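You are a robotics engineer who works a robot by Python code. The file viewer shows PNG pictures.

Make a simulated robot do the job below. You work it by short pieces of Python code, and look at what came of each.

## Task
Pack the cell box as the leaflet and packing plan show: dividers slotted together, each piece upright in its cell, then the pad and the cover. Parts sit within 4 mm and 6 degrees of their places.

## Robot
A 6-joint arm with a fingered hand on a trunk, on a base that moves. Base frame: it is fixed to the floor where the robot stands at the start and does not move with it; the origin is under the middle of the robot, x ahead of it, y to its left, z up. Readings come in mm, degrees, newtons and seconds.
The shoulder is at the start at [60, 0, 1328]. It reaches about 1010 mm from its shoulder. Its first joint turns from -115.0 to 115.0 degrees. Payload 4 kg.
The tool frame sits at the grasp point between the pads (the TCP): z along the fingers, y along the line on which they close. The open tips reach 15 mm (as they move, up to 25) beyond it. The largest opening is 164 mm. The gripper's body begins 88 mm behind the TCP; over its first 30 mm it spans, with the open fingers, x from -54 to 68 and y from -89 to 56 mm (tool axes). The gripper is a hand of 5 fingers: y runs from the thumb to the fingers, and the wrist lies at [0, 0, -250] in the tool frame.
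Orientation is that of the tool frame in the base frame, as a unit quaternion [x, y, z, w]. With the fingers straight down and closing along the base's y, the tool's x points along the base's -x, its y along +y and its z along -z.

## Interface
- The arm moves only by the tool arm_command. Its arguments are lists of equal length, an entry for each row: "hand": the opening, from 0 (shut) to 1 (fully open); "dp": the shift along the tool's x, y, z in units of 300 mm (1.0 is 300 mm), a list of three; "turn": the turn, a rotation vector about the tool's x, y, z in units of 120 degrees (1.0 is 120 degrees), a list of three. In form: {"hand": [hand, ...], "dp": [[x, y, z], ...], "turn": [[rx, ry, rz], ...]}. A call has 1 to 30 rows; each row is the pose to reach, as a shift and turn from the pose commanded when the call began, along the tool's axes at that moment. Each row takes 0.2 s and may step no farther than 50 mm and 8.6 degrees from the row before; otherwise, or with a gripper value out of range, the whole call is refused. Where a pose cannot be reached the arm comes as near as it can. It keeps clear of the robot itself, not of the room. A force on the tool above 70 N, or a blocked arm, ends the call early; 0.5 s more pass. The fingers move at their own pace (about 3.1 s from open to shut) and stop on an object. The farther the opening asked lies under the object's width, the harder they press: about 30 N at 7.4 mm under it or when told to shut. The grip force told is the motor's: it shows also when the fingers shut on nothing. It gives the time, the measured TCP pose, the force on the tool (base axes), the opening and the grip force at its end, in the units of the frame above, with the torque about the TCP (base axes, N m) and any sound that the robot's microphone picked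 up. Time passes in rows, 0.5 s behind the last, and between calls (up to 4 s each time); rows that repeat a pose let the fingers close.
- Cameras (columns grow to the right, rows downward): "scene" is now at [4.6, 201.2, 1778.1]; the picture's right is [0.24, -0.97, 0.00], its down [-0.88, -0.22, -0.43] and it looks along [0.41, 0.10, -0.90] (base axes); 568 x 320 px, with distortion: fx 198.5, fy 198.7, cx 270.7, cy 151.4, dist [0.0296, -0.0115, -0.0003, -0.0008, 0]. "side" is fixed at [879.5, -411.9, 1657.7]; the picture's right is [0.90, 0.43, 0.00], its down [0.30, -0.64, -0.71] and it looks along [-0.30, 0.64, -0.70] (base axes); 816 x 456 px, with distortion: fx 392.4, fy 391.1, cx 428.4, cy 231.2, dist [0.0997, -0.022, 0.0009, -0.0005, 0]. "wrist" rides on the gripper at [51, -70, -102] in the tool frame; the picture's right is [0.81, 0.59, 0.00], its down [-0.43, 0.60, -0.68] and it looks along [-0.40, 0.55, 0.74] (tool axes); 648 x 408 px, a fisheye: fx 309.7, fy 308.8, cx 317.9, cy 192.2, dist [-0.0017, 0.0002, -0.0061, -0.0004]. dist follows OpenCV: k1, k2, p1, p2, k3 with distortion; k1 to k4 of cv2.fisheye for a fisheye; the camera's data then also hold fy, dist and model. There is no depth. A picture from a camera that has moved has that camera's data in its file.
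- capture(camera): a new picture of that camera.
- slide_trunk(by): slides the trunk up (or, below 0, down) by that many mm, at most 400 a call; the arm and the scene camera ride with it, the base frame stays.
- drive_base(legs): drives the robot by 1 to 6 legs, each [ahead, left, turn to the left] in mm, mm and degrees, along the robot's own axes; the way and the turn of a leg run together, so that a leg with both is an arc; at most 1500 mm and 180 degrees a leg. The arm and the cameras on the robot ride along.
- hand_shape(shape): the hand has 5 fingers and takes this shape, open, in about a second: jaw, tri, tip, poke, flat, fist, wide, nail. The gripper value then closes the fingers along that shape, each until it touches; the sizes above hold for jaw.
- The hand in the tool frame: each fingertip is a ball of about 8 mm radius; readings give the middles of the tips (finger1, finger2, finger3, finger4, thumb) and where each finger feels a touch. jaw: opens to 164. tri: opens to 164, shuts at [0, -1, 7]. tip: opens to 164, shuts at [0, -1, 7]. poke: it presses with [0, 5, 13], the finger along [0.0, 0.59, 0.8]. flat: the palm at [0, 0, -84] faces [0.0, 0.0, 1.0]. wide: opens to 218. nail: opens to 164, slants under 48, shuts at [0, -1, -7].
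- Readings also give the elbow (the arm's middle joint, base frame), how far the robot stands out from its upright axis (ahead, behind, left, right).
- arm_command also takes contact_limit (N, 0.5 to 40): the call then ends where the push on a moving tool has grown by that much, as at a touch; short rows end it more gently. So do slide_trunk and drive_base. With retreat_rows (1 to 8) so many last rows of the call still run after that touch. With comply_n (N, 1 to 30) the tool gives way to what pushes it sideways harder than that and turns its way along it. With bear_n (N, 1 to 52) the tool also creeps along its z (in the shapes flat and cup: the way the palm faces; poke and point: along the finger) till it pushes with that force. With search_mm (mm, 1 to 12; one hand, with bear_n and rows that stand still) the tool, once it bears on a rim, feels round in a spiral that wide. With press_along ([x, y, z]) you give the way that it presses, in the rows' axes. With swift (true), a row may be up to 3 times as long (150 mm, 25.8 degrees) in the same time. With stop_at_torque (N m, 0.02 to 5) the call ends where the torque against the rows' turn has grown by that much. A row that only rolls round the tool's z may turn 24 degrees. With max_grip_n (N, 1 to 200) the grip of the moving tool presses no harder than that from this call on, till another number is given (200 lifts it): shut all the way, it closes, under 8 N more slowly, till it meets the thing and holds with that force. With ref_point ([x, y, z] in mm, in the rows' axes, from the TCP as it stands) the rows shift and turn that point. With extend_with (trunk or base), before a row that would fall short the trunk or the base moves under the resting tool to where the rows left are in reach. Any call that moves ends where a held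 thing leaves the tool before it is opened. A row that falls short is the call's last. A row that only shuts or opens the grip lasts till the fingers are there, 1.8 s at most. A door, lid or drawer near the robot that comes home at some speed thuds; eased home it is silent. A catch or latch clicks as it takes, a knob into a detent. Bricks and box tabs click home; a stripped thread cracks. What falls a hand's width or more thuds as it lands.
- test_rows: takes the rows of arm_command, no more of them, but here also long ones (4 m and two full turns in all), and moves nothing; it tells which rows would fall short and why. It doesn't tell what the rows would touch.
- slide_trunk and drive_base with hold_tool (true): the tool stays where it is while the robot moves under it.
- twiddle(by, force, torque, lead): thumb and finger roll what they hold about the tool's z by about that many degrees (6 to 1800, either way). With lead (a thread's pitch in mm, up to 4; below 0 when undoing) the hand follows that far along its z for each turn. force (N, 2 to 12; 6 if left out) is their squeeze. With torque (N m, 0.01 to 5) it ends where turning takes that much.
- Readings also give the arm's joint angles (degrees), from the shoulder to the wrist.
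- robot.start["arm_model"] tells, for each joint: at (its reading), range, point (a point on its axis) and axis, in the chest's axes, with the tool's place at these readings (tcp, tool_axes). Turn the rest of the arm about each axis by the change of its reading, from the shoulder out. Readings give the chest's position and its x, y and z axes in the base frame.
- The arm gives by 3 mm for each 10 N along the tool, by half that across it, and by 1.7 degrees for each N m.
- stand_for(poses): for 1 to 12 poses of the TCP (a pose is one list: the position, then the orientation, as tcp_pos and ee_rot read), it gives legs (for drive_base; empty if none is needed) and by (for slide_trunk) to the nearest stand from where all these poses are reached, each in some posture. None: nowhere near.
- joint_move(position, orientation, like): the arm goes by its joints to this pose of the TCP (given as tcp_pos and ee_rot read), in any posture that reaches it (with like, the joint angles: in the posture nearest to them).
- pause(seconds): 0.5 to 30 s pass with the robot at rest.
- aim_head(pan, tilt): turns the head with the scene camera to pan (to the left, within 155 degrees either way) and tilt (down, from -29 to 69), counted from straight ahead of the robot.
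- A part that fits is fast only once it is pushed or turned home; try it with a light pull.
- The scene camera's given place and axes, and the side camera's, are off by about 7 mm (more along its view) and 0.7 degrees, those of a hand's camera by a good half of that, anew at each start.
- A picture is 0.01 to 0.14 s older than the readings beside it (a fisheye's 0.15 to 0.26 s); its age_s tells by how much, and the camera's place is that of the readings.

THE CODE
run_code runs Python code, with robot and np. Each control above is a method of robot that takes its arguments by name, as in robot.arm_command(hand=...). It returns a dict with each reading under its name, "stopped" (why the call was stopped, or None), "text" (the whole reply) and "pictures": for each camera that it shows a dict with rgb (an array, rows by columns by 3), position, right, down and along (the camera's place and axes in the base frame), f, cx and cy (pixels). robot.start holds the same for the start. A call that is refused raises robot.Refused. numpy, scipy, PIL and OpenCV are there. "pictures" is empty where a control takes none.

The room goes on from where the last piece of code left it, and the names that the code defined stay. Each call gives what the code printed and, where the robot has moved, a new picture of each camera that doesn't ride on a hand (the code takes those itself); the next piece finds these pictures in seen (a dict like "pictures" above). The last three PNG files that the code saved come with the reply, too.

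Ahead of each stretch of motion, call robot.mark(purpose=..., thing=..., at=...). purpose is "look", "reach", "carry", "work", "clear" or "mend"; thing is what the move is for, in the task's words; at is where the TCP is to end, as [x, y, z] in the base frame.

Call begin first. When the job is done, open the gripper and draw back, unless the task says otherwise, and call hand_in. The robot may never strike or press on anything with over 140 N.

Request:
begin()

```text
The code runs in /workdir/runs/start0.
time: 0.0
tcp_pos: [466.9, -190.4, 1149.7]
ee_rot: [-0.001, 1.0, 0.0, -0.002]
force: [-0.4, 0.0, 0.1]
ft_torque: [0.01, -0.03, -0.01]
width: 164.2
grasp_force: 0.1
shape: jaw
fingertips: [[84.6, -27.7, 7.1], [53.2, 71.8, 6.1], [-54.0, 73.0, 7.3], [-84.9, -27.9, 6.4], [-0.5, -89.1, 6.9]]
joint angles: [25.2, 15.9, 0.0, 118.9, 0.0, 45.2, -115.2]
elbow: [180.4, -55.8, 1659.0]
trunk travel left (down, up): [-856.0, 134.0]
robot x, y, heading: [1.5, -0.7, 0.2]
stands out: [564.0, 308.0, 308.0, 308.0]
chest position: [1.5, 1.6, 1327.2]
chest axes: [[1.0, 0.0, -0.001], [0.0, 1.0, -0.0002], [0.001, 0.0002, 1.0]]
head pan, tilt: [13.8, 64.7]
at 0 s; pictures: scene, side
```

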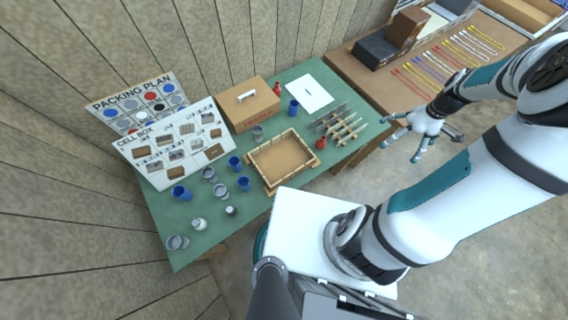

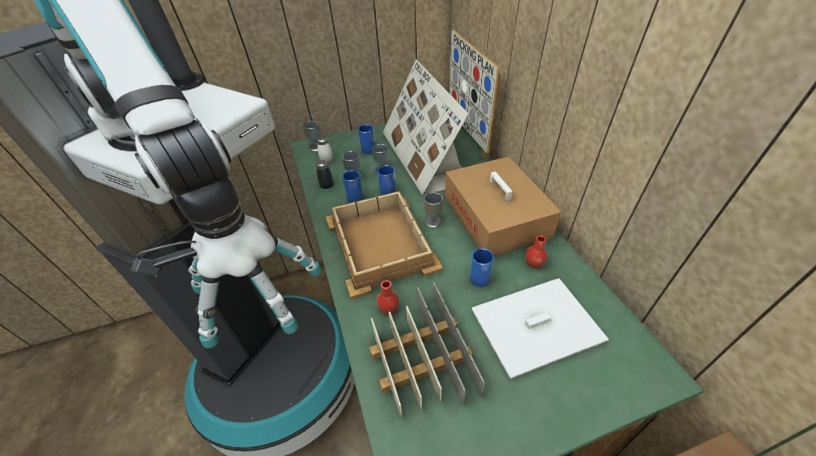

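```python
import numpy as np, cv2, json
from PIL import Image
print({k:(v if k!='pictures' else None) for k,v in robot.start.items() if k not in('pictures',)})
for k,p in robot.start['pictures'].items():
    print(k,{a:(b if a!='rgb' else b.shape) for a,b in p.items()})
def up(img,box,s,name):
    x0,y0,x1,y1=box
    im=Image.fromarray(img[y0:y1,x0:x1]).resize(((x1-x0)*s,(y1-y0)*s),Image.LANCZOS)
    im.save(name)
P=robot.start['pictures']
up(P['scene']['rgb'],(70,50,390,290),4,'a.png')
up(P['side']['rgb'],(280,10,720,440),3,'b.png')
w=robot.capture(camera='wrist')
print(w.keys()); print({a:(b if a!='rgb' else b.shape) for a,b in w['pictures']['wrist'].items()})
Image.fromarray(w['pictures']['wrist']['rgb']).save('c.png')
```

```text
{'stopped': None, 'text': 'time: 0.0\ntcp_pos: [466.9, -190.4, 1149.7]\nee_rot: [-0.001, 1.0, 0.0, -0.002]\nforce: [-0.4, 0.0, 0.1]\nft_torque: [0.01, -0.03, -0.01]\nwidth: 164.2\ngrasp_force: 0.1\nshape: jaw\nfingertips: [[84.6, -27.7, 7.1], [53.2, 71.8, 6.1], [-54.0, 73.0, 7.3], [-84.9, -27.9, 6.4], [-0.5, -89.1, 6.9]]\njoint angles: [25.2, 15.9, 0.0, 118.9, 0.0, 45.2, -115.2]\nelbow: [180.4, -55.8, 1659.0]\ntrunk travel left (down, up): [-856.0, 134.0]\nrobot x, y, heading: [1.5, -0.7, 0.2]\nstands out: [564.0, 308.0, 308.0, 308.0]\nchest position: [1.5, 1.6, 1327.2]\nchest axes: [[1.0, 0.0, -0.001], [0.0, 1.0, -0.0002], [0.001, 0.0002, 1.0]]\nhead pan, tilt: [13.8, 64.7]', 'time': 0.0, 'tcp_pos': [466.9, -190.4, 1149.7], 'ee_rot': [-0.001, 1.0, 0.0, -0.002], 'force': [-0.4, 0.0, 0.1], 'ft_torque': [0.01, -0.03, -0.01], 'width': 164.2, 'grasp_force': 0.1, 'shape': 'jaw', 'fingertips': [[84.6, -27.7, 7.1], [53.2, 71.8, 6.1], [-54.0, 73.0, 7.3], [-84.9, -27.9, 6.4], [-0.5, -89.1, 6.9]], 'joint angles': [25.2, 15.9, 0.0, 118.9, 0.0, 45.2, -115.2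], 'elbow': [180.4, -55.8, 1659.0], 'trunk travel left (down, up)': [-856.0, 134.0], 'robot x, y, heading': [1.5, -0.7, 0.2], 'stands out': [564.0, 308.0, 308.0, 308.0], 'chest position': [1.5, 1.6, 1327.2], 'chest axes': [[1.0, 0.0, -0.001], [0.0, 1.0, -0.0002], [0.001, 0.0002, 1.0]], 'head pan, tilt': [13.8, 64.7], 'arm_model': {'at': [25.18, 15.9, 0.0, 118.94, -0.01, 45.17, -115.18], 'range': [[-112.0, 112.0], [-18.0, 155.0], [0.0, 0.0], [2.0, 147.0], [-164.0, 164.0], [-81.0, 81.0], [-172.0, 172.0]], 'point': [[58.7, -0.3, -99.6], [58.6, -0.3, 0.4], [84.7, -12.6, 102.2], [179.6, -57.4, 329.1], [287.6, -108.1, 265.6], [464.2, -191.0, 72.0], [464.2, -191.0, 2.0]], 'axis': [[0.001, 0.0002, -1.0], [0.4255, 0.9049, 0.0006], [0.0, 0.0, 0.0], [0.4255, 0.9049, 0.0006], [0.6425, -0.3016, -0.7044], [0.4254, 0.905, 0.0005], [0.001, 0.0001, -1.0]], 'slides': [False, False, False, False, False, False, False], 'tcp': [464.4, -191.0, -178.0], 'tool_axes': [[-1.0, 0.0, -0.001], [0.0, 1.0, 0.0001], [0.001, 0.0001, -1.0]]}}
scene {'position': array([   4.6,  201.2, 1778.1]), 'right': array([ 0.238 , -0.9713,  0.    ]), 'down': array([-0.8782, -0.2151, -0.4272]), 'along': array([ 0.4149,  0.1017, -0.9042]), 'f': 198.5, 'cx': 270.7, 'cy': 151.4, 'fy': 198.7, 'dist': array([ 0.0296, -0.0115, -0.0003, -0.0008,  0.    ]), 'model': 'radial', 'age_s': 0.05, 'rgb': (320, 568, 3)}
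wrist {'position': array([ 415.4, -261.6, 1248.7]), 'right': array([-8.092e-01,  5.875e-01, -1.000e-04]), 'down': array([0.4322, 0.5954, 0.6773]), 'along': array([ 0.3979,  0.548 , -0.7358]), 'f': 309.7, 'cx': 317.9, 'cy': 192.2, 'fy': 308.8, 'dist': array([-0.0017,  0.0002, -0.0061, -0.0004]), 'model': 'fisheye', 'age_s': 0.243, 'rgb': (408, 648, 3)}
side {'position': array([ 879.5, -411.9, 1657.7]), 'right': array([0.9047, 0.426 , 0.    ]), 'down': array([ 0.2998, -0.6366, -0.7105]), 'along': array([-0.3027,  0.6428, -0.7037]), 'f': 392.4, 'cx': 428.4, 'cy': 231.2, 'fy': 391.1, 'dist': array([ 0.0997, -0.022 ,  0.0009, -0.0005,  0.    ]), 'model': 'radial', 'age_s': 0.077, 'rgb': (456, 816, 3)}
dict_keys(['stopped', 'text', 'taken', 'pictures'])
{'position': array([ 415.4, -261.6, 1248.7]), 'right': array([-8.092e-01,  5.875e-01, -1.000e-04]), 'down': array([0.4322, 0.5954, 0.6773]), 'along': array([ 0.3979,  0.548 , -0.7358]), 'f': 309.7, 'cx': 317.9, 'cy': 192.2, 'fy': 308.8, 'dist': array([-0.0017,  0.0002, -0.0061, -0.0004]), 'model': 'fisheye', 'age_s': 0.243, 'rgb': (408, 648, 3)}
at 0 s; pictures: a.png, b.png, c.png
```

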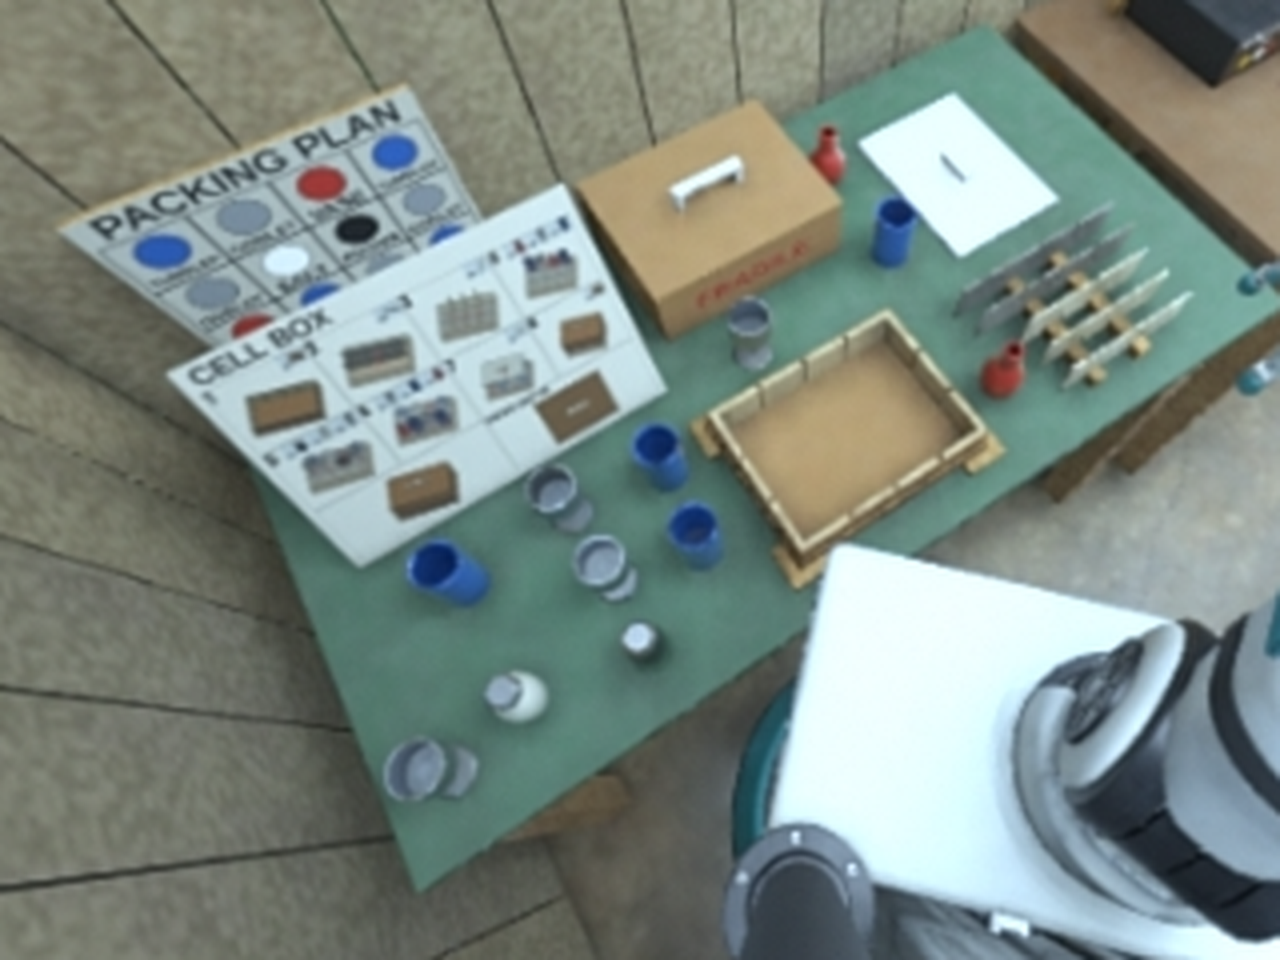

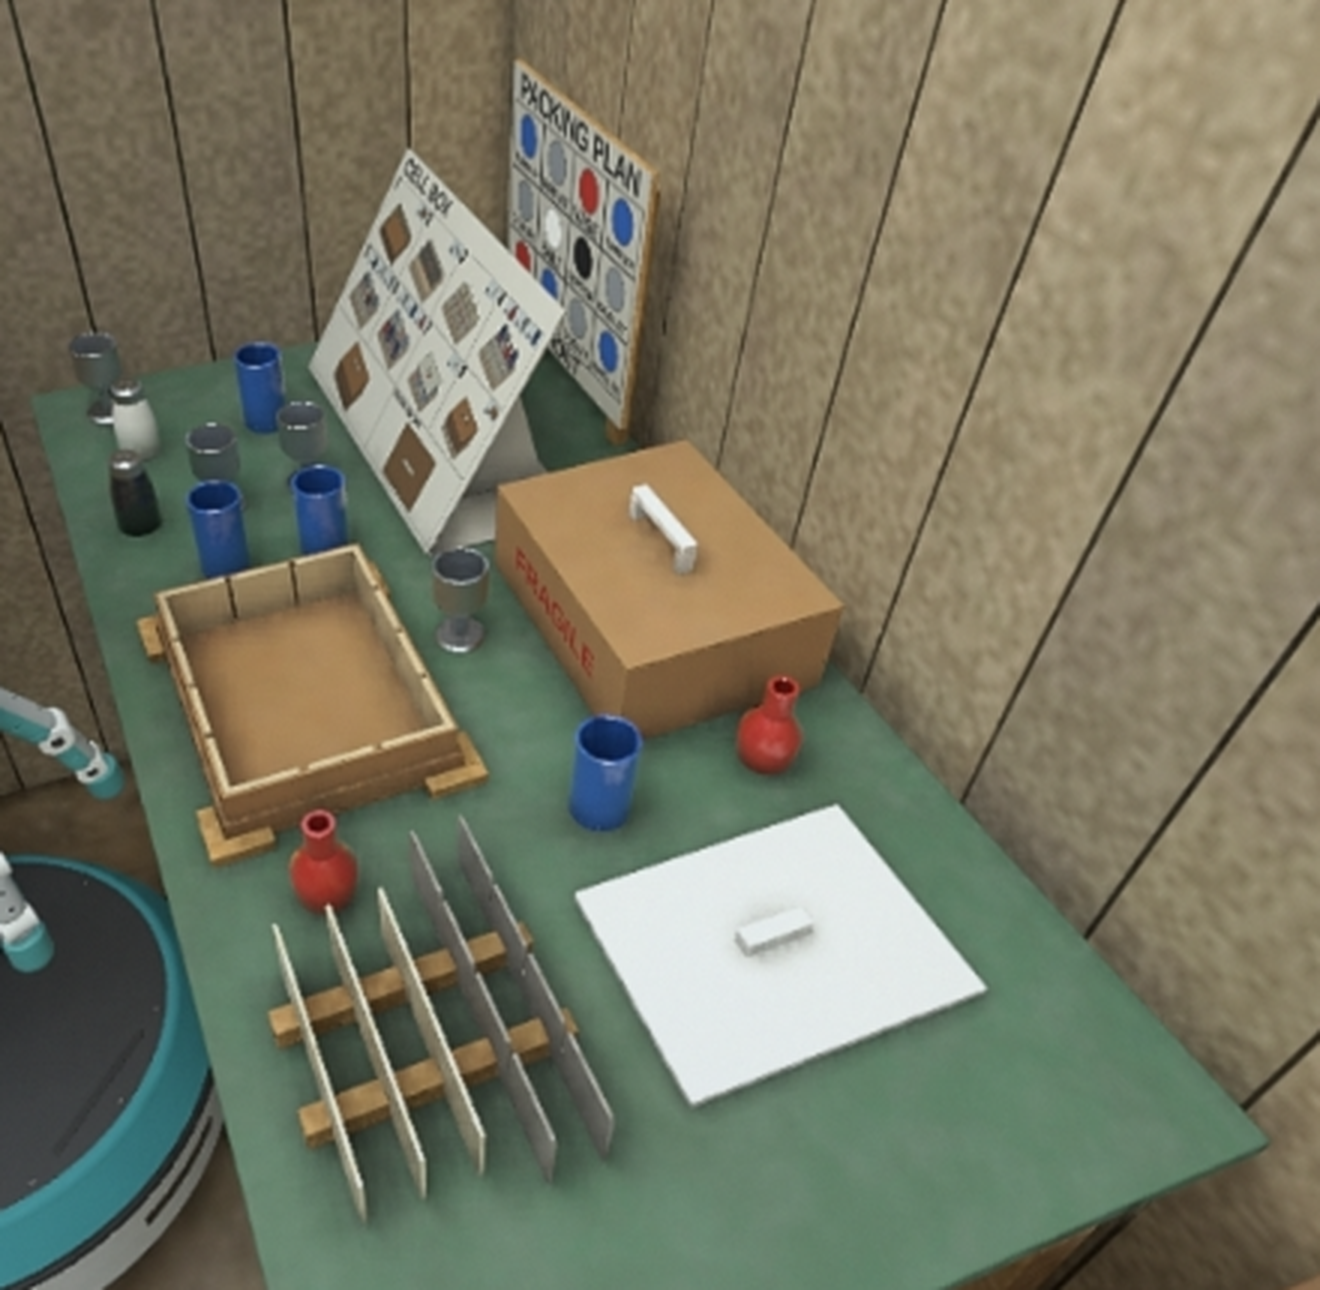

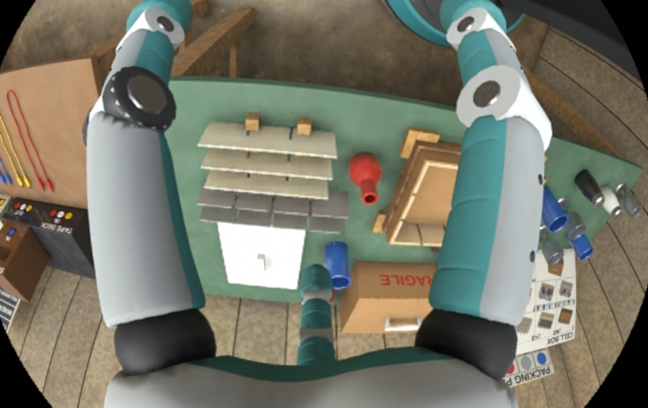

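```python
from scipy.spatial.transform import Rotation as Rot
from scipy.optimize import least_squares
def camR(c): 
    return np.array([c['right'],c['down'],c['along']],float)
def proj(c,X):
    X=np.atleast_2d(np.array(X,float))
    Y=(X-c['position'])@camR(c).T
    if c['model']=='fisheye':
        r=np.hypot(Y[:,0],Y[:,1]); th=np.arctan2(r,Y[:,2]); k=c['dist']
        td=th*(1+k[0]*th**2+k[1]*th**4+k[2]*th**6+k[3]*th**8)
        s=td/np.maximum(r,1e-9)
        return np.c_[c['f']*Y[:,0]*s+c['cx'],c['fy']*Y[:,1]*s+c['cy']]
    x=Y[:,0]/Y[:,2]; y=Y[:,1]/Y[:,2]; k1,k2,p1,p2,k3=c['dist']
    r2=x*x+y*y; d=1+k1*r2+k2*r2**2+k3*r2**3
    xd=x*d+2*p1*x*y+p2*(r2+2*x*x); yd=y*d+p1*(r2+2*y*y)+2*p2*x*y
    return np.c_[c['f']*xd+c['cx'],c['fy']*yd+c['cy']]
def ray(c,uv):
    uv=np.atleast_2d(np.array(uv,float))
    xd=(uv[:,0]-c['cx'])/c['f']; yd=(uv[:,1]-c['cy'])/c['fy']
    if c['model']=='fisheye':
        td=np.hypot(xd,yd); th=td.copy(); k=c['dist']
        for _ in range(20):
            th=td/(1+k[0]*th**2+k[1]*th**4+k[2]*th**6+k[3]*th**8)
        s=np.sin(th)/np.maximum(td,1e-9)
        d=np.c_[xd*s,yd*s,np.cos(th)]
    else:
        k1,k2,p1,p2,k3=c['dist']; x=xd.copy(); y=yd.copy()
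        for _ in range(30):
            r2=x*x+y*y; dd=1+k1*r2+k2*r2**2+k3*r2**3
            x=(xd-2*p1*x*y-p2*(r2+2*x*x))/dd; y=(yd-p1*(r2+2*y*y)-2*p2*x*y)/dd
        d=np.c_[x,y,np.ones_like(x)]
    d=d@camR(c); return d/np.linalg.norm(d,axis=1,keepdims=True)
def onz(c,uv,z):
    d=ray(c,uv); t=(z-c['position'][2])/d[:,2]
    return c['position']+d*t[:,None]
def tri(obs):
    A=np.zeros((3,3)); b=np.zeros(3); L=[]
    for c,uv in obs:
        d=ray(c,uv)[0]; M=np.eye(3)-np.outer(d,d); A+=M; b+=M@c['position']; L.append((M,c['position']))
    X=np.linalg.solve(A,b)
    return X,[round(float(np.linalg.norm(M@(X-p))),1) for M,p in L]
def cap(name,n=1):
    ps=[robot.capture(camera=name)['pictures'][name] for _ in range(n)]
    c=dict(ps[0]); c['rgb']=np.mean([p['rgb'].astype(float) for p in ps],0).round().astype(np.uint8)
    c['_std']=float(np.std([p['rgb'].astype(float) for p in ps],0).mean())
    return c
S0=cap('scene',8); D0=cap('side',8); W0=cap('wrist',8)
print(S0['_std'],D0['_std'],W0['_std'])
def warp(img,quad,size,name):
    w,h=size
    H=cv2.getPerspectiveTransform(np.float32([[0,0],[w,0],[w,h],[0,h]]),np.float32(quad))
    o=cv2.warpPerspective(img,H,(w,h),flags=cv2.INTER_CUBIC|cv2.WARP_INVERSE_MAP)
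    Image.fromarray(o).save(name); return o
q=np.array([[167,373],[562,184],[668,388],[360,567]])/4+[70,50]-0.5
warp(S0['rgb'],q,(1200,900),'a.png')
q=np.array([[410,150],[562,310],[428,551],[308,368]])/3+[280,10]-0.5
warp(D0['rgb'],q,(1200,900),'b.png')
q=np.array([[517,62],[650,172],[622,432],[505,300]])/3+[280,10]-0.5
warp(D0['rgb'],q,(900,900),'c.png')
```

```text
0.7001504031224693 0.6909192064095915 4.204625202345101
at 0 s; pictures: a.png, b.png, c.png
```

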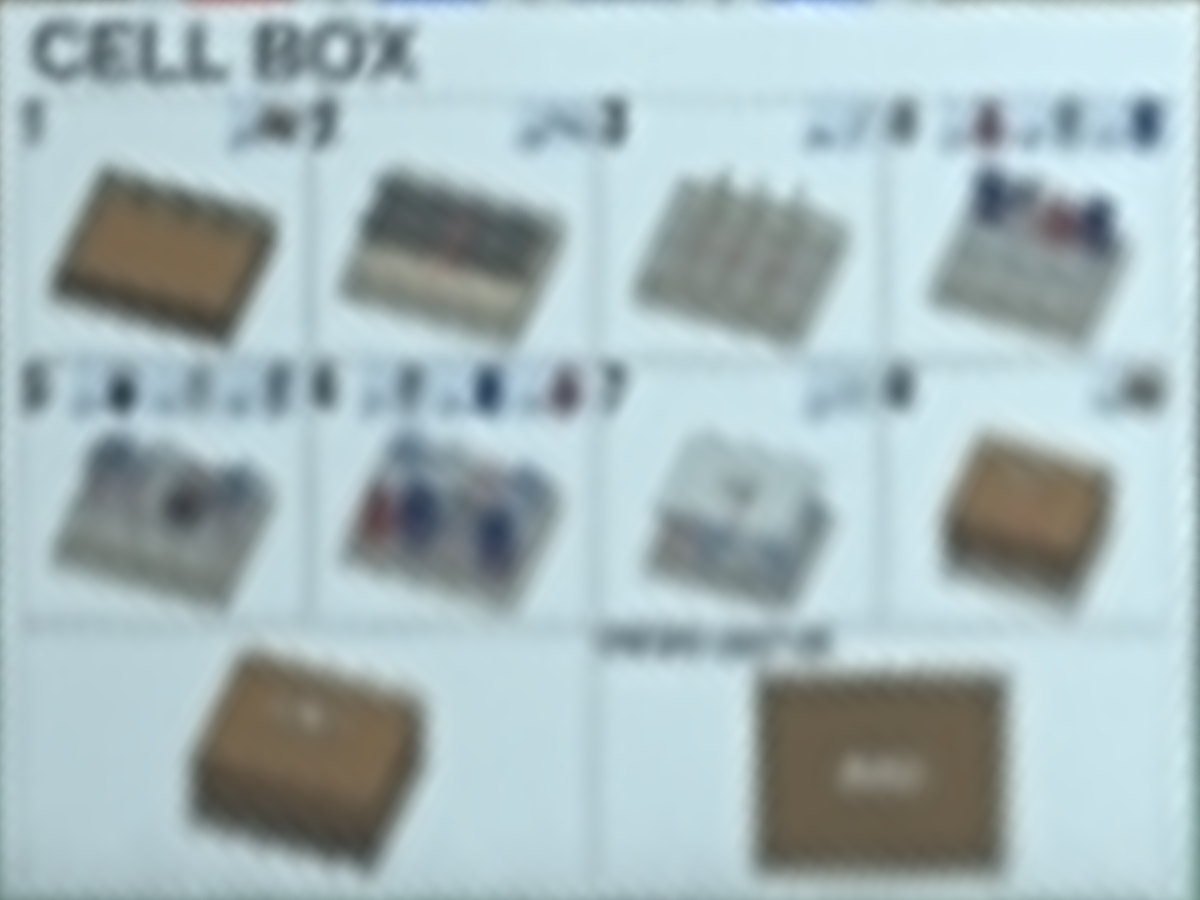

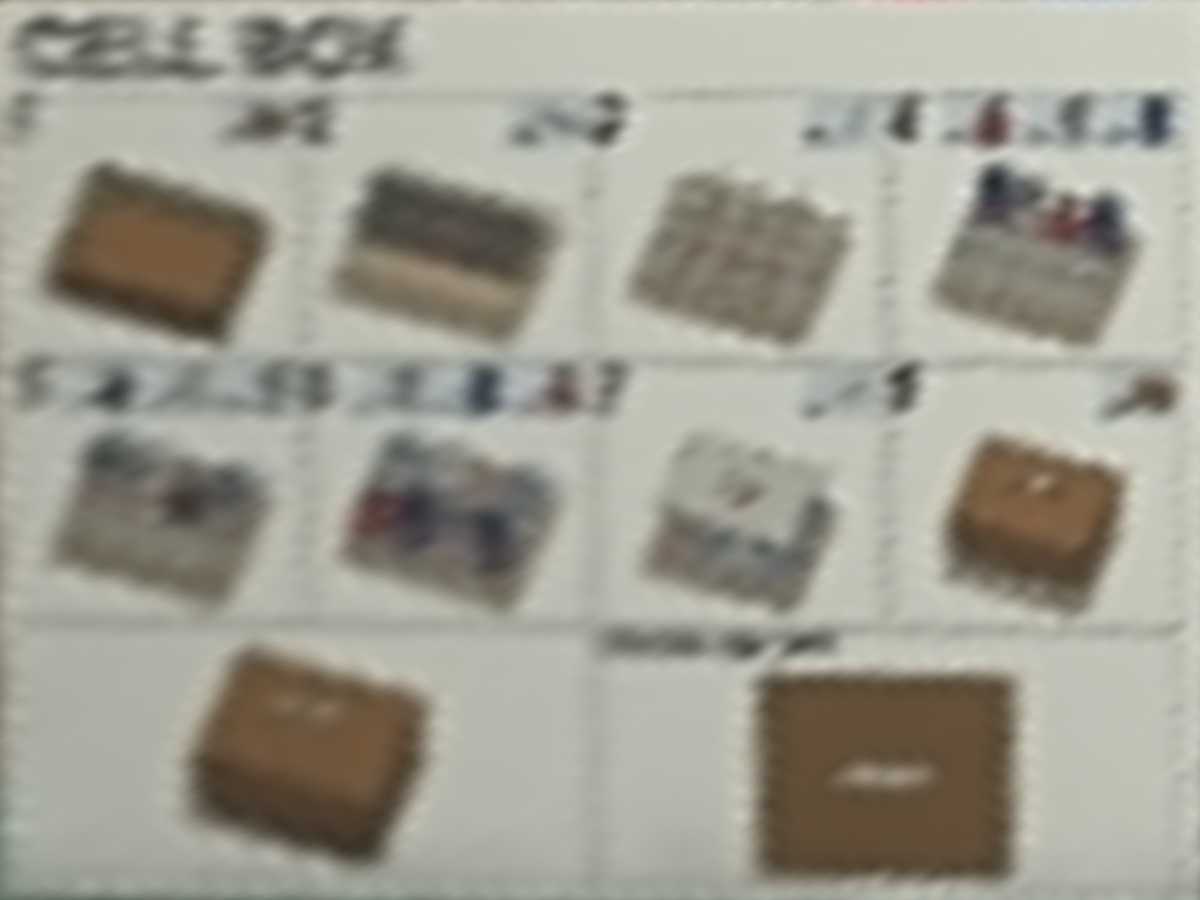

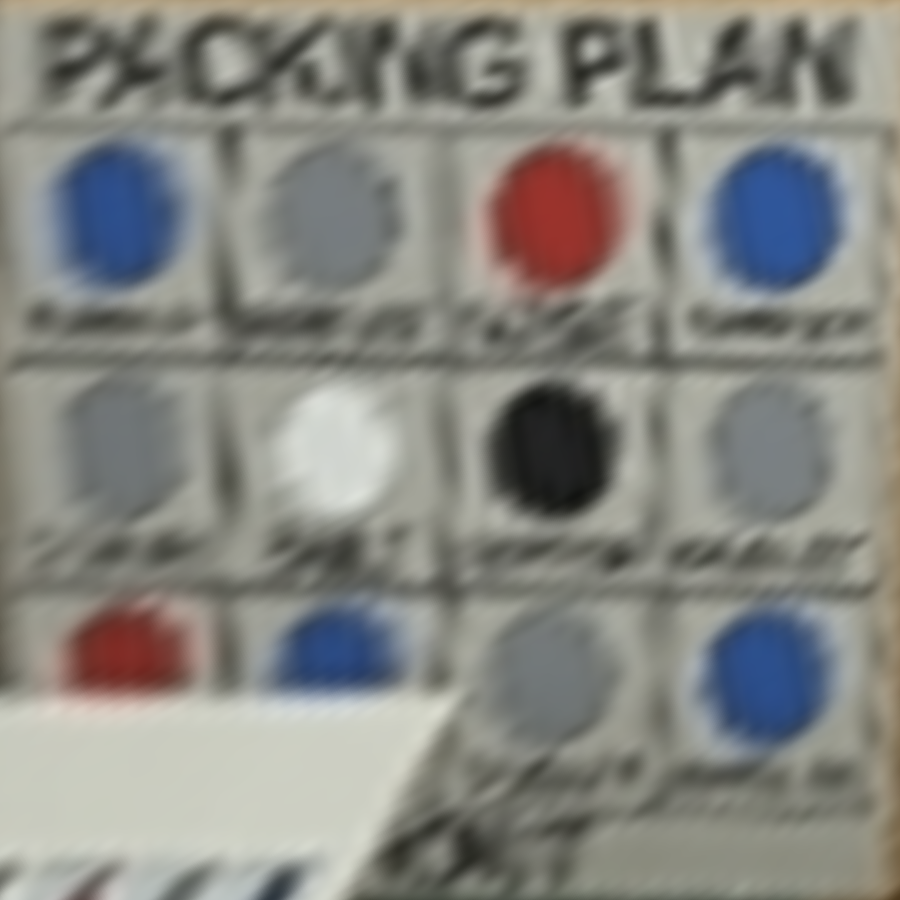

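```python
from PIL import ImageDraw
def zoom(c,box,s,name,pts=None,grid=10,lines=None):
    img=c['rgb'] if isinstance(c,dict) else c
    x0,y0,x1,y1=box
    im=Image.fromarray(img).crop(box).resize((int((x1-x0)*s),int((y1-y0)*s)),Image.BICUBIC)
    d=ImageDraw.Draw(im)
    if grid:
        for x in range(-(-x0//grid)*grid,x1,grid):
            X=(x-x0+0.5)*s; d.line([X,0,X,8],fill=(255,255,0)); d.text((X+2,8),str(x),fill=(255,255,0))
        for y in range(-(-y0//grid)*grid,y1,grid):
            Y=(y-y0+0.5)*s; d.line([0,Y,8,Y],fill=(255,255,0)); d.text((10,Y-5),str(y),fill=(255,255,0))
    if pts is not None:
        for p in np.atleast_2d(pts):
            X=(p[0]-x0+.5)*s; Y=(p[1]-y0+.5)*s
            d.line([X-4,Y,X+4,Y],fill=(255,0,255)); d.line([X,Y-4,X,Y+4],fill=(255,0,255))
    if lines is not None:
        for L in lines:
            d.line([((p[0]-x0+.5)*s,(p[1]-y0+.5)*s) for p in L],fill=(255,0,255))
    im.save(name)
def unz(box,s,pts):
    return np.array(pts,float)/s+[box[0]-0.5,box[1]-0.5]
zoom(D0,(320,180,450,300),9,'a.png')
zoom(S0,(235,90,375,205),9,'b.png')
zoom(W0,(185,100,475,345),4,'c.png',grid=20)
```

```text
at 0 s; pictures: a.png, b.png, c.png
```

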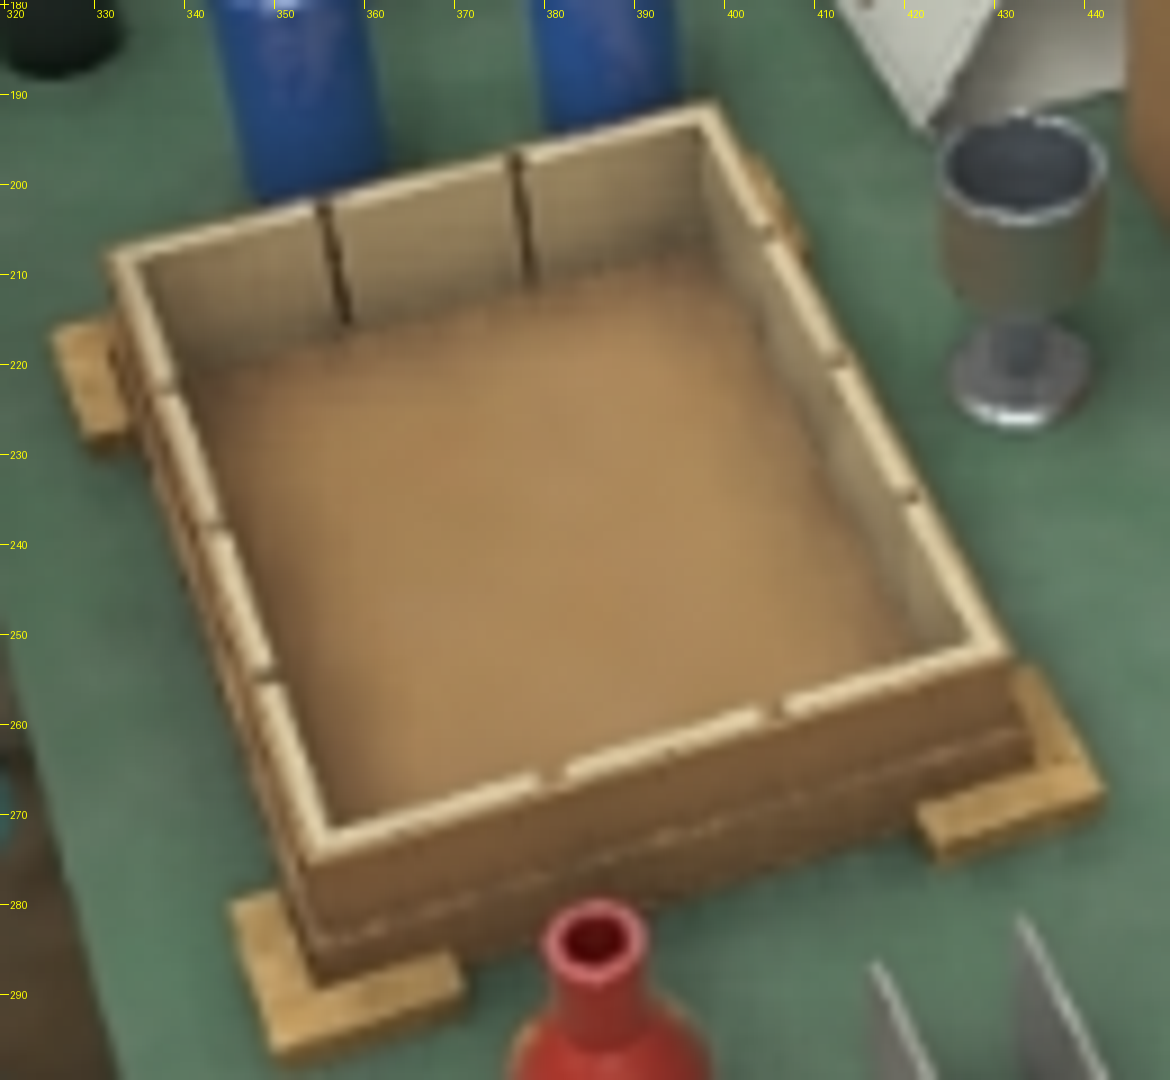

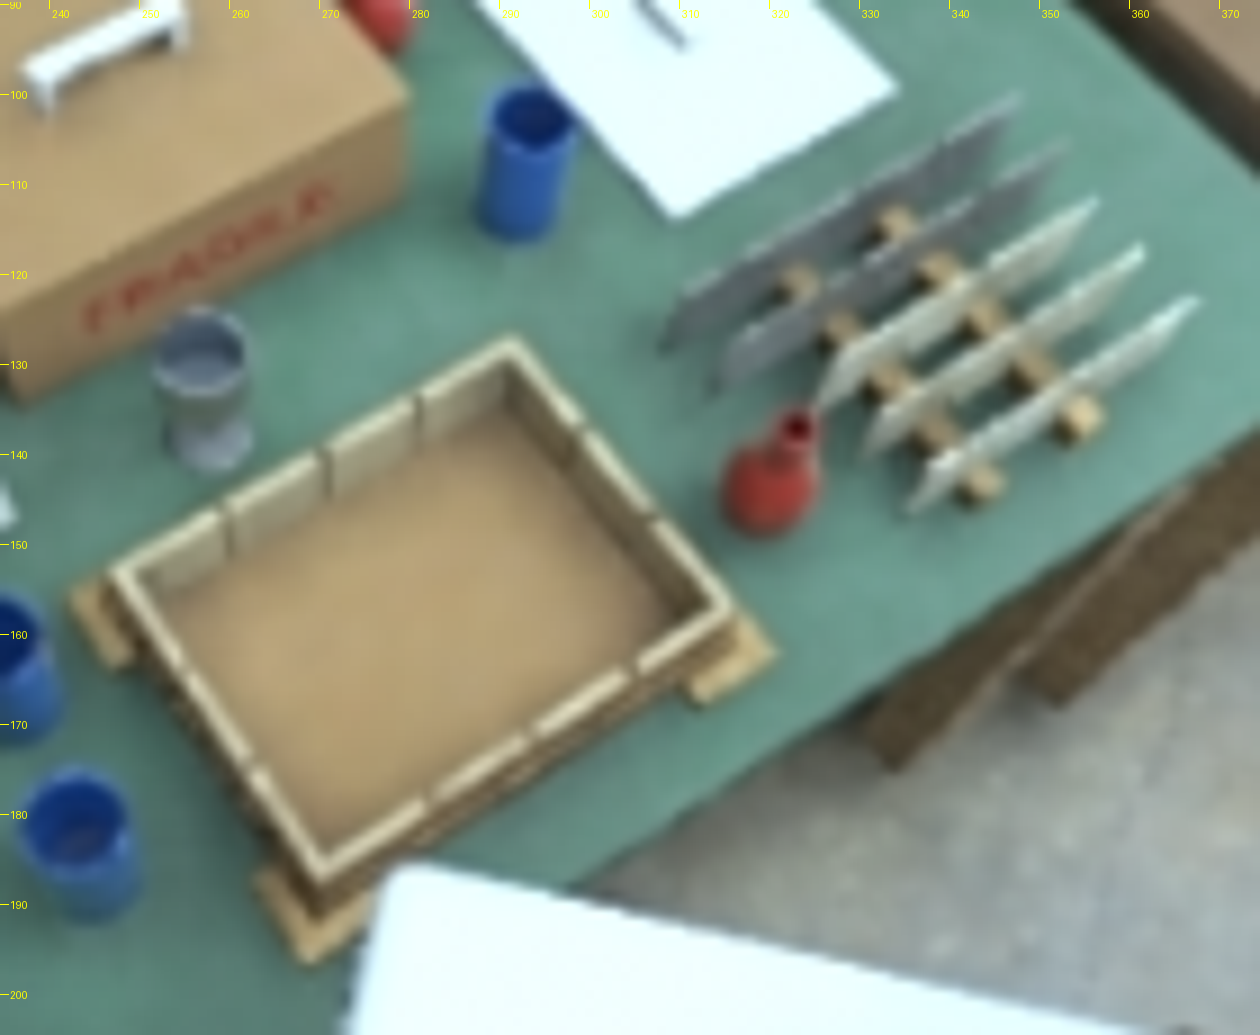

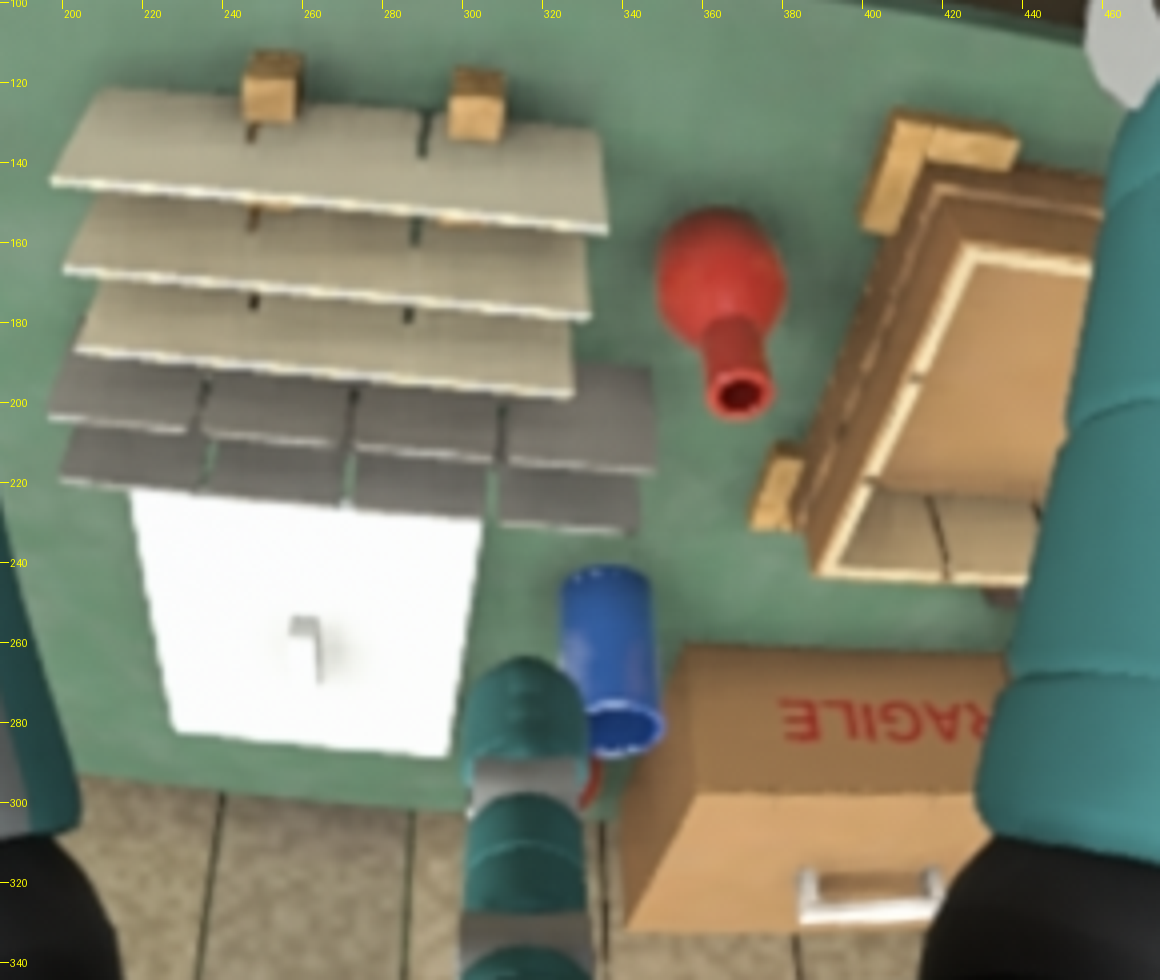

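```python
zoom(D0,(360,270,500,425),7,'a.png')
zoom(D0,(435,145,625,385),5,'b.png')
zoom(S0,(205,55,345,140),9,'c.png')
```

```text
at 0 s; pictures: a.png, b.png, c.png
```

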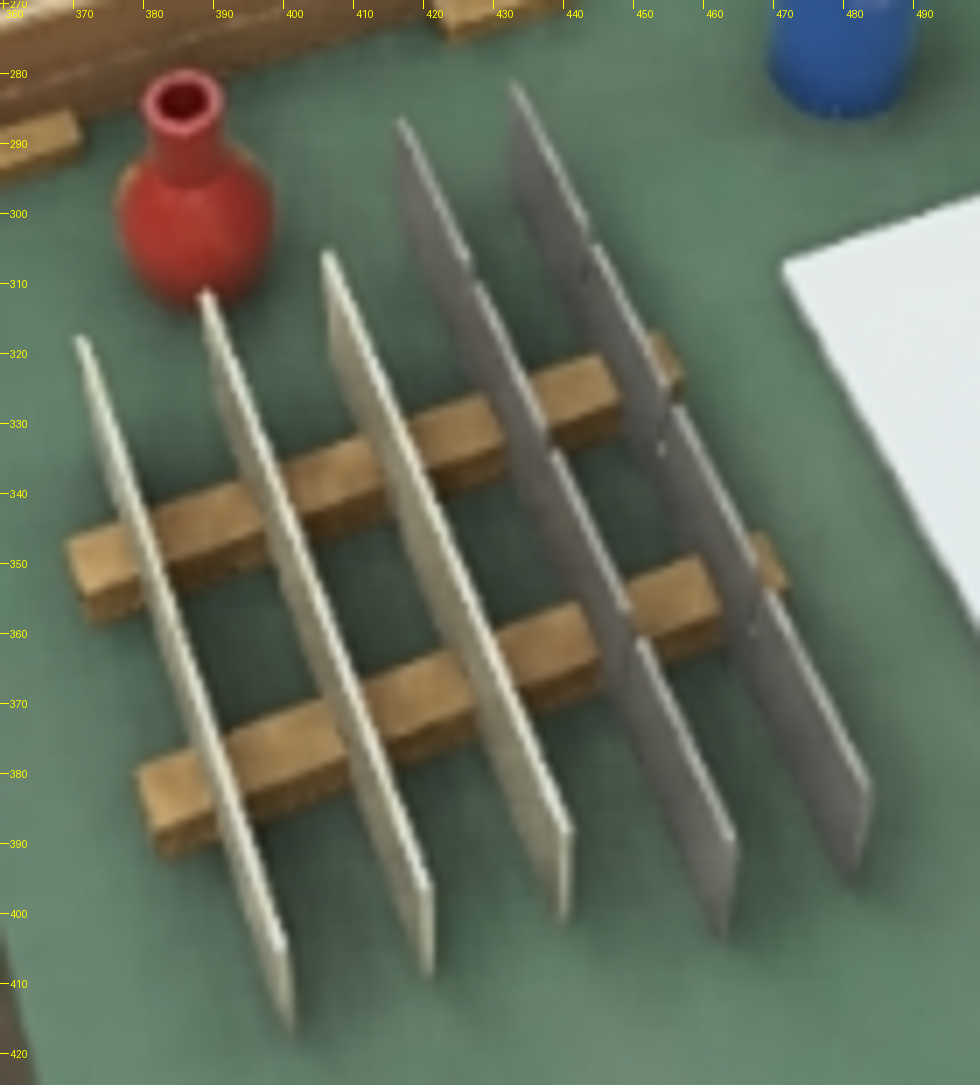

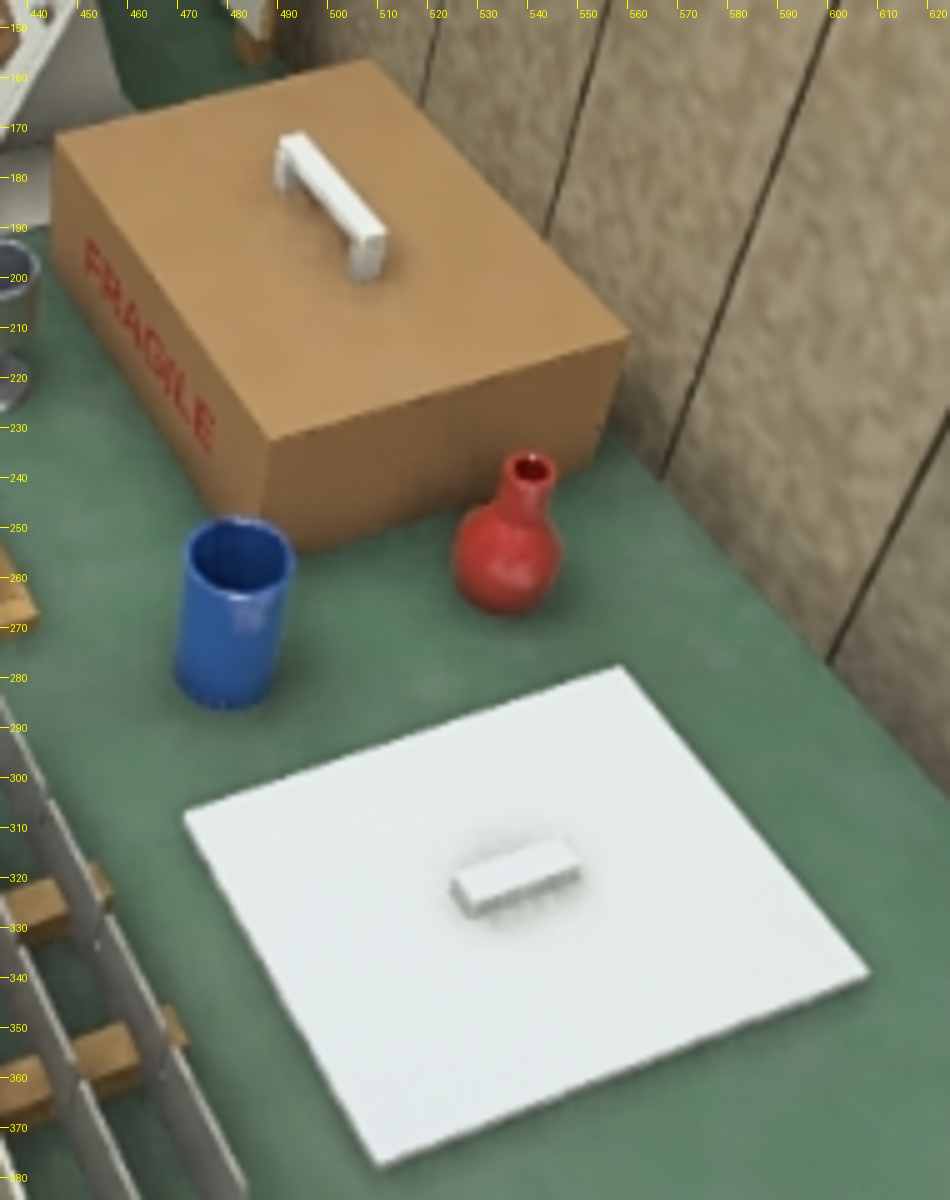

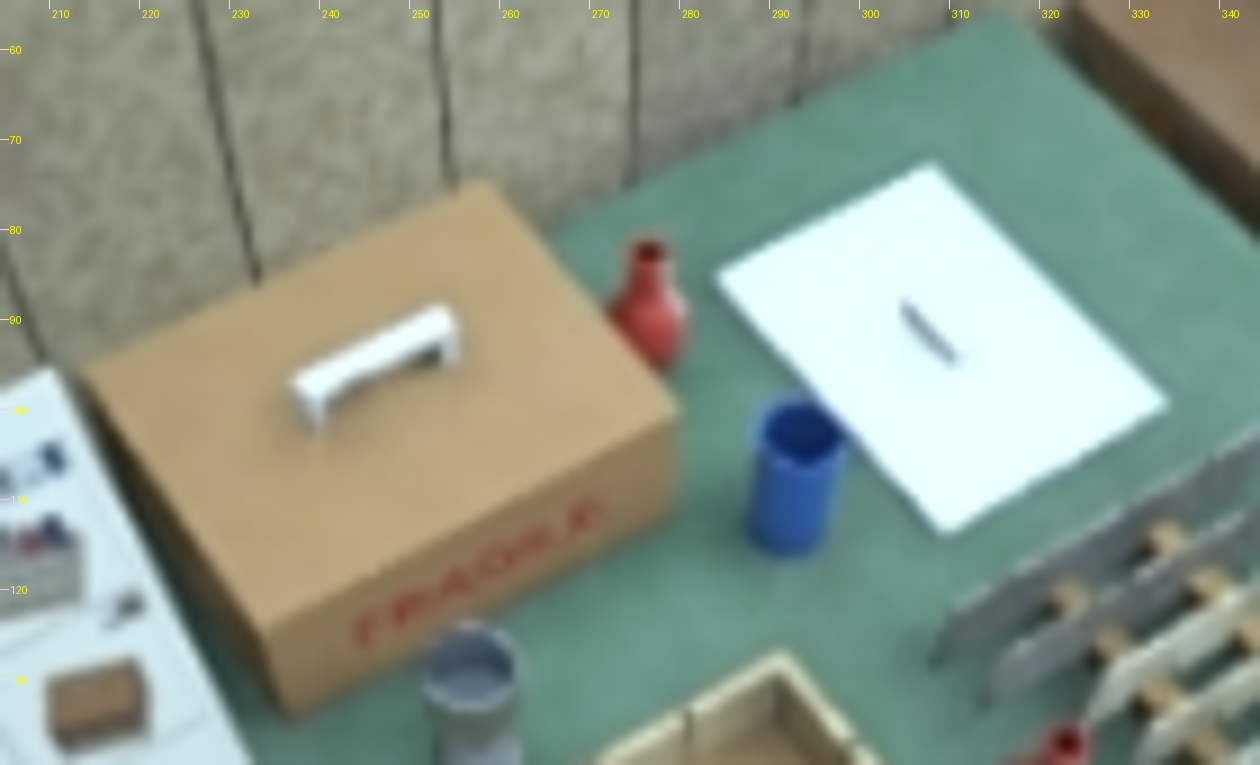

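```python
OBS={}  # name -> list of (viewname,uv)
VIEWS={'S0':S0,'D0':D0,'W0':W0}
def add(view,org,s,d):
    for k,p in d.items(): OBS.setdefault(k,{})[view]=unz(org,s,p)
add('D0',(320,180),9,dict(bFL=(125,260),bBL=(703,112),bBR=(990,640),bFR=(322,843),sLf=(323,206),sLb=(515,158),sRf=(552,777),sRb=(773,712),sF1=(167,388),sF2=(213,527),sF3=(265,675),sB1=(768,232),sB2=(838,360),sB3=(909,495),gob4=(1022,167)))
add('S0',(235,90),9,dict(bBL=(125,573),bBR=(512,348),bFR=(720,605),bFL=(320,866),sB1=(226,514),sB2=(323,456),sB3=(418,402),sF1=(430,805),sF2=(531,739),sF3=(632,672),sRb=(582,428),sRf=(652,516),sLb=(187,672),sLf=(252,768),gob4=(200,351),vase1=(797,427),
   s1R=(1198,299),s2R=(1143,250),s3R=(1098,201),l1R=(1068,143),l2R=(1020,95)))
add('W0',(185,100),4,dict(bFR=(970,252),bBR=(826,571),sRf=(916,378),sRb=(872,481),sB3=(947,577),s1L=(607,231),s1R=(52,180),s2L=(590,317),s2R=(64,269),s3L=(573,395),s3R=(76,349),l1L=(654,470),l1R=(49,417),l2L=(637,532),l2R=(60,481),pBL=(448,757),pBR=(174,731),cFR=(697,794),cBR=(626,932),vase1=(739,394),tum4=(619,726)))
add('D0',(360,270),7,dict(s1L=(80,339),s1R=(283,945),s2L=(206,291),s2R=(428,890),s3L=(328,254),s3R=(568,830),l1L=(401,121),l1R=(735,843),l2L=(515,85),l2R=(868,785),vase1=(183,101)))
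add('D0',(435,145),5,dict(pFL=(184,816),pBL=(621,665),pBR=(871,972),pFR=(379,1166),cFL=(56,134),cBL=(368,59),cBR=(631,335),cFR=(272,439),tum4=(240,557),vase2=(531,468)))
add('S0',(205,55),9,dict(pFL=(945,535),pBL=(714,275),pBR=(932,161),pFR=(1171,403),cFL=(262,625),cBL=(80,372),cBR=(482,177),cFR=(680,405),tum4=(801,432),vase2=(650,251)))
for k,o in OBS.items():
    X,r=tri([(VIEWS[v],uv) for v,uv in o.items()]); print(k,X.round(1),r)
zoom(D0,(290,110,410,215),9,'a.png')
zoom(S0,(155,145,265,265),9,'b.png')
zoom(D0,(130,215,340,360),5,'c.png')
```

```text
bFL [247.  264.7 879.3] [1.6, 1.6]
bBL [382.9 410.4 881.3] [3.6, 3.6]
bBR [580.6 229.  871.6] [8.6, 0.7, 8.2]
bFR [441.8  82.1 869.5] [7.1, 3.5, 8.5]
sLf [290.6 313.4 880. ] [3.4, 3.4]
sLb [335.4 362.1 879.7] [4.2, 4.2]
sRf [488.4 129.2 871.5] [6.8, 1.1, 7.1]
sRb [534.2 178.3 871.9] [6.5, 1.8, 6.9]
sF1 [293.4 218.  878.7] [3.3, 3.3]
sF2 [341.5 173.2 878.1] [2.7, 2.7]
sF3 [391.1 127.4 880. ] [2.4, 2.4]
sB1 [431.9 365.7 879.7] [3.2, 3.2]
sB2 [481.1 321.2 878.5] [2.7, 2.7]
sB3 [531.2 275.3 871. ] [7.7, 0.7, 7.3]
gob4 [511.4 399.6 912.1] [1.3, 1.3]
vase1 [544.4  61.7 904.9] [1.7, 8.0, 7.2]
s1R [ 700.8 -162.2  883.8] [3.6, 9.8, 6.9]
s2R [ 730.6 -130.7  881.6] [4.4, 9.8, 6.4]
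s3R [ 759.  -100.6  883.4] [3.2, 9.5, 6.9]
l1R [802.7 -81.6 880.6] [3.9, 9.2, 6.1]
l2R [832.  -50.4 881.5] [4.8, 10.4, 6.7]
s1L [550.5 -22.8 884.1] [6.6, 6.6]
s2L [579.1   9.2 883.9] [7.6, 7.6]
s3L [608.6  39.9 883.3] [7.2, 7.2]
l1L [606.3 100.1 882. ] [7.4, 7.4]
l2L [635.6 131.9 881.6] [7.2, 7.2]
pBL [915.2 336.5 816.8] [9.5, 7.8, 2.4]
pBR [1055.9  203.1  818.1] [11.1, 7.8, 4.6]
cFR [714.3 321.3 916.9] [8.5, 7.6, 2.0]
cBR [867.  486.8 915.2] [8.8, 7.5, 2.0]
tum4 [722.6 247.7 902.1] [7.7, 6.7, 2.4]
pFL [733.6 147.5 821.7] [1.9, 1.9]
pFR [873.4  16.5 823. ] [0.6, 0.6]
cFL [500.5 516.8 927.8] [1.5, 1.5]
cBL [649.9 682.7 923.2] [2.2, 2.2]
vase2 [836.8 369.9 912.5] [1.2, 1.2]
at 0 s; pictures: a.png, b.png, c.png
```

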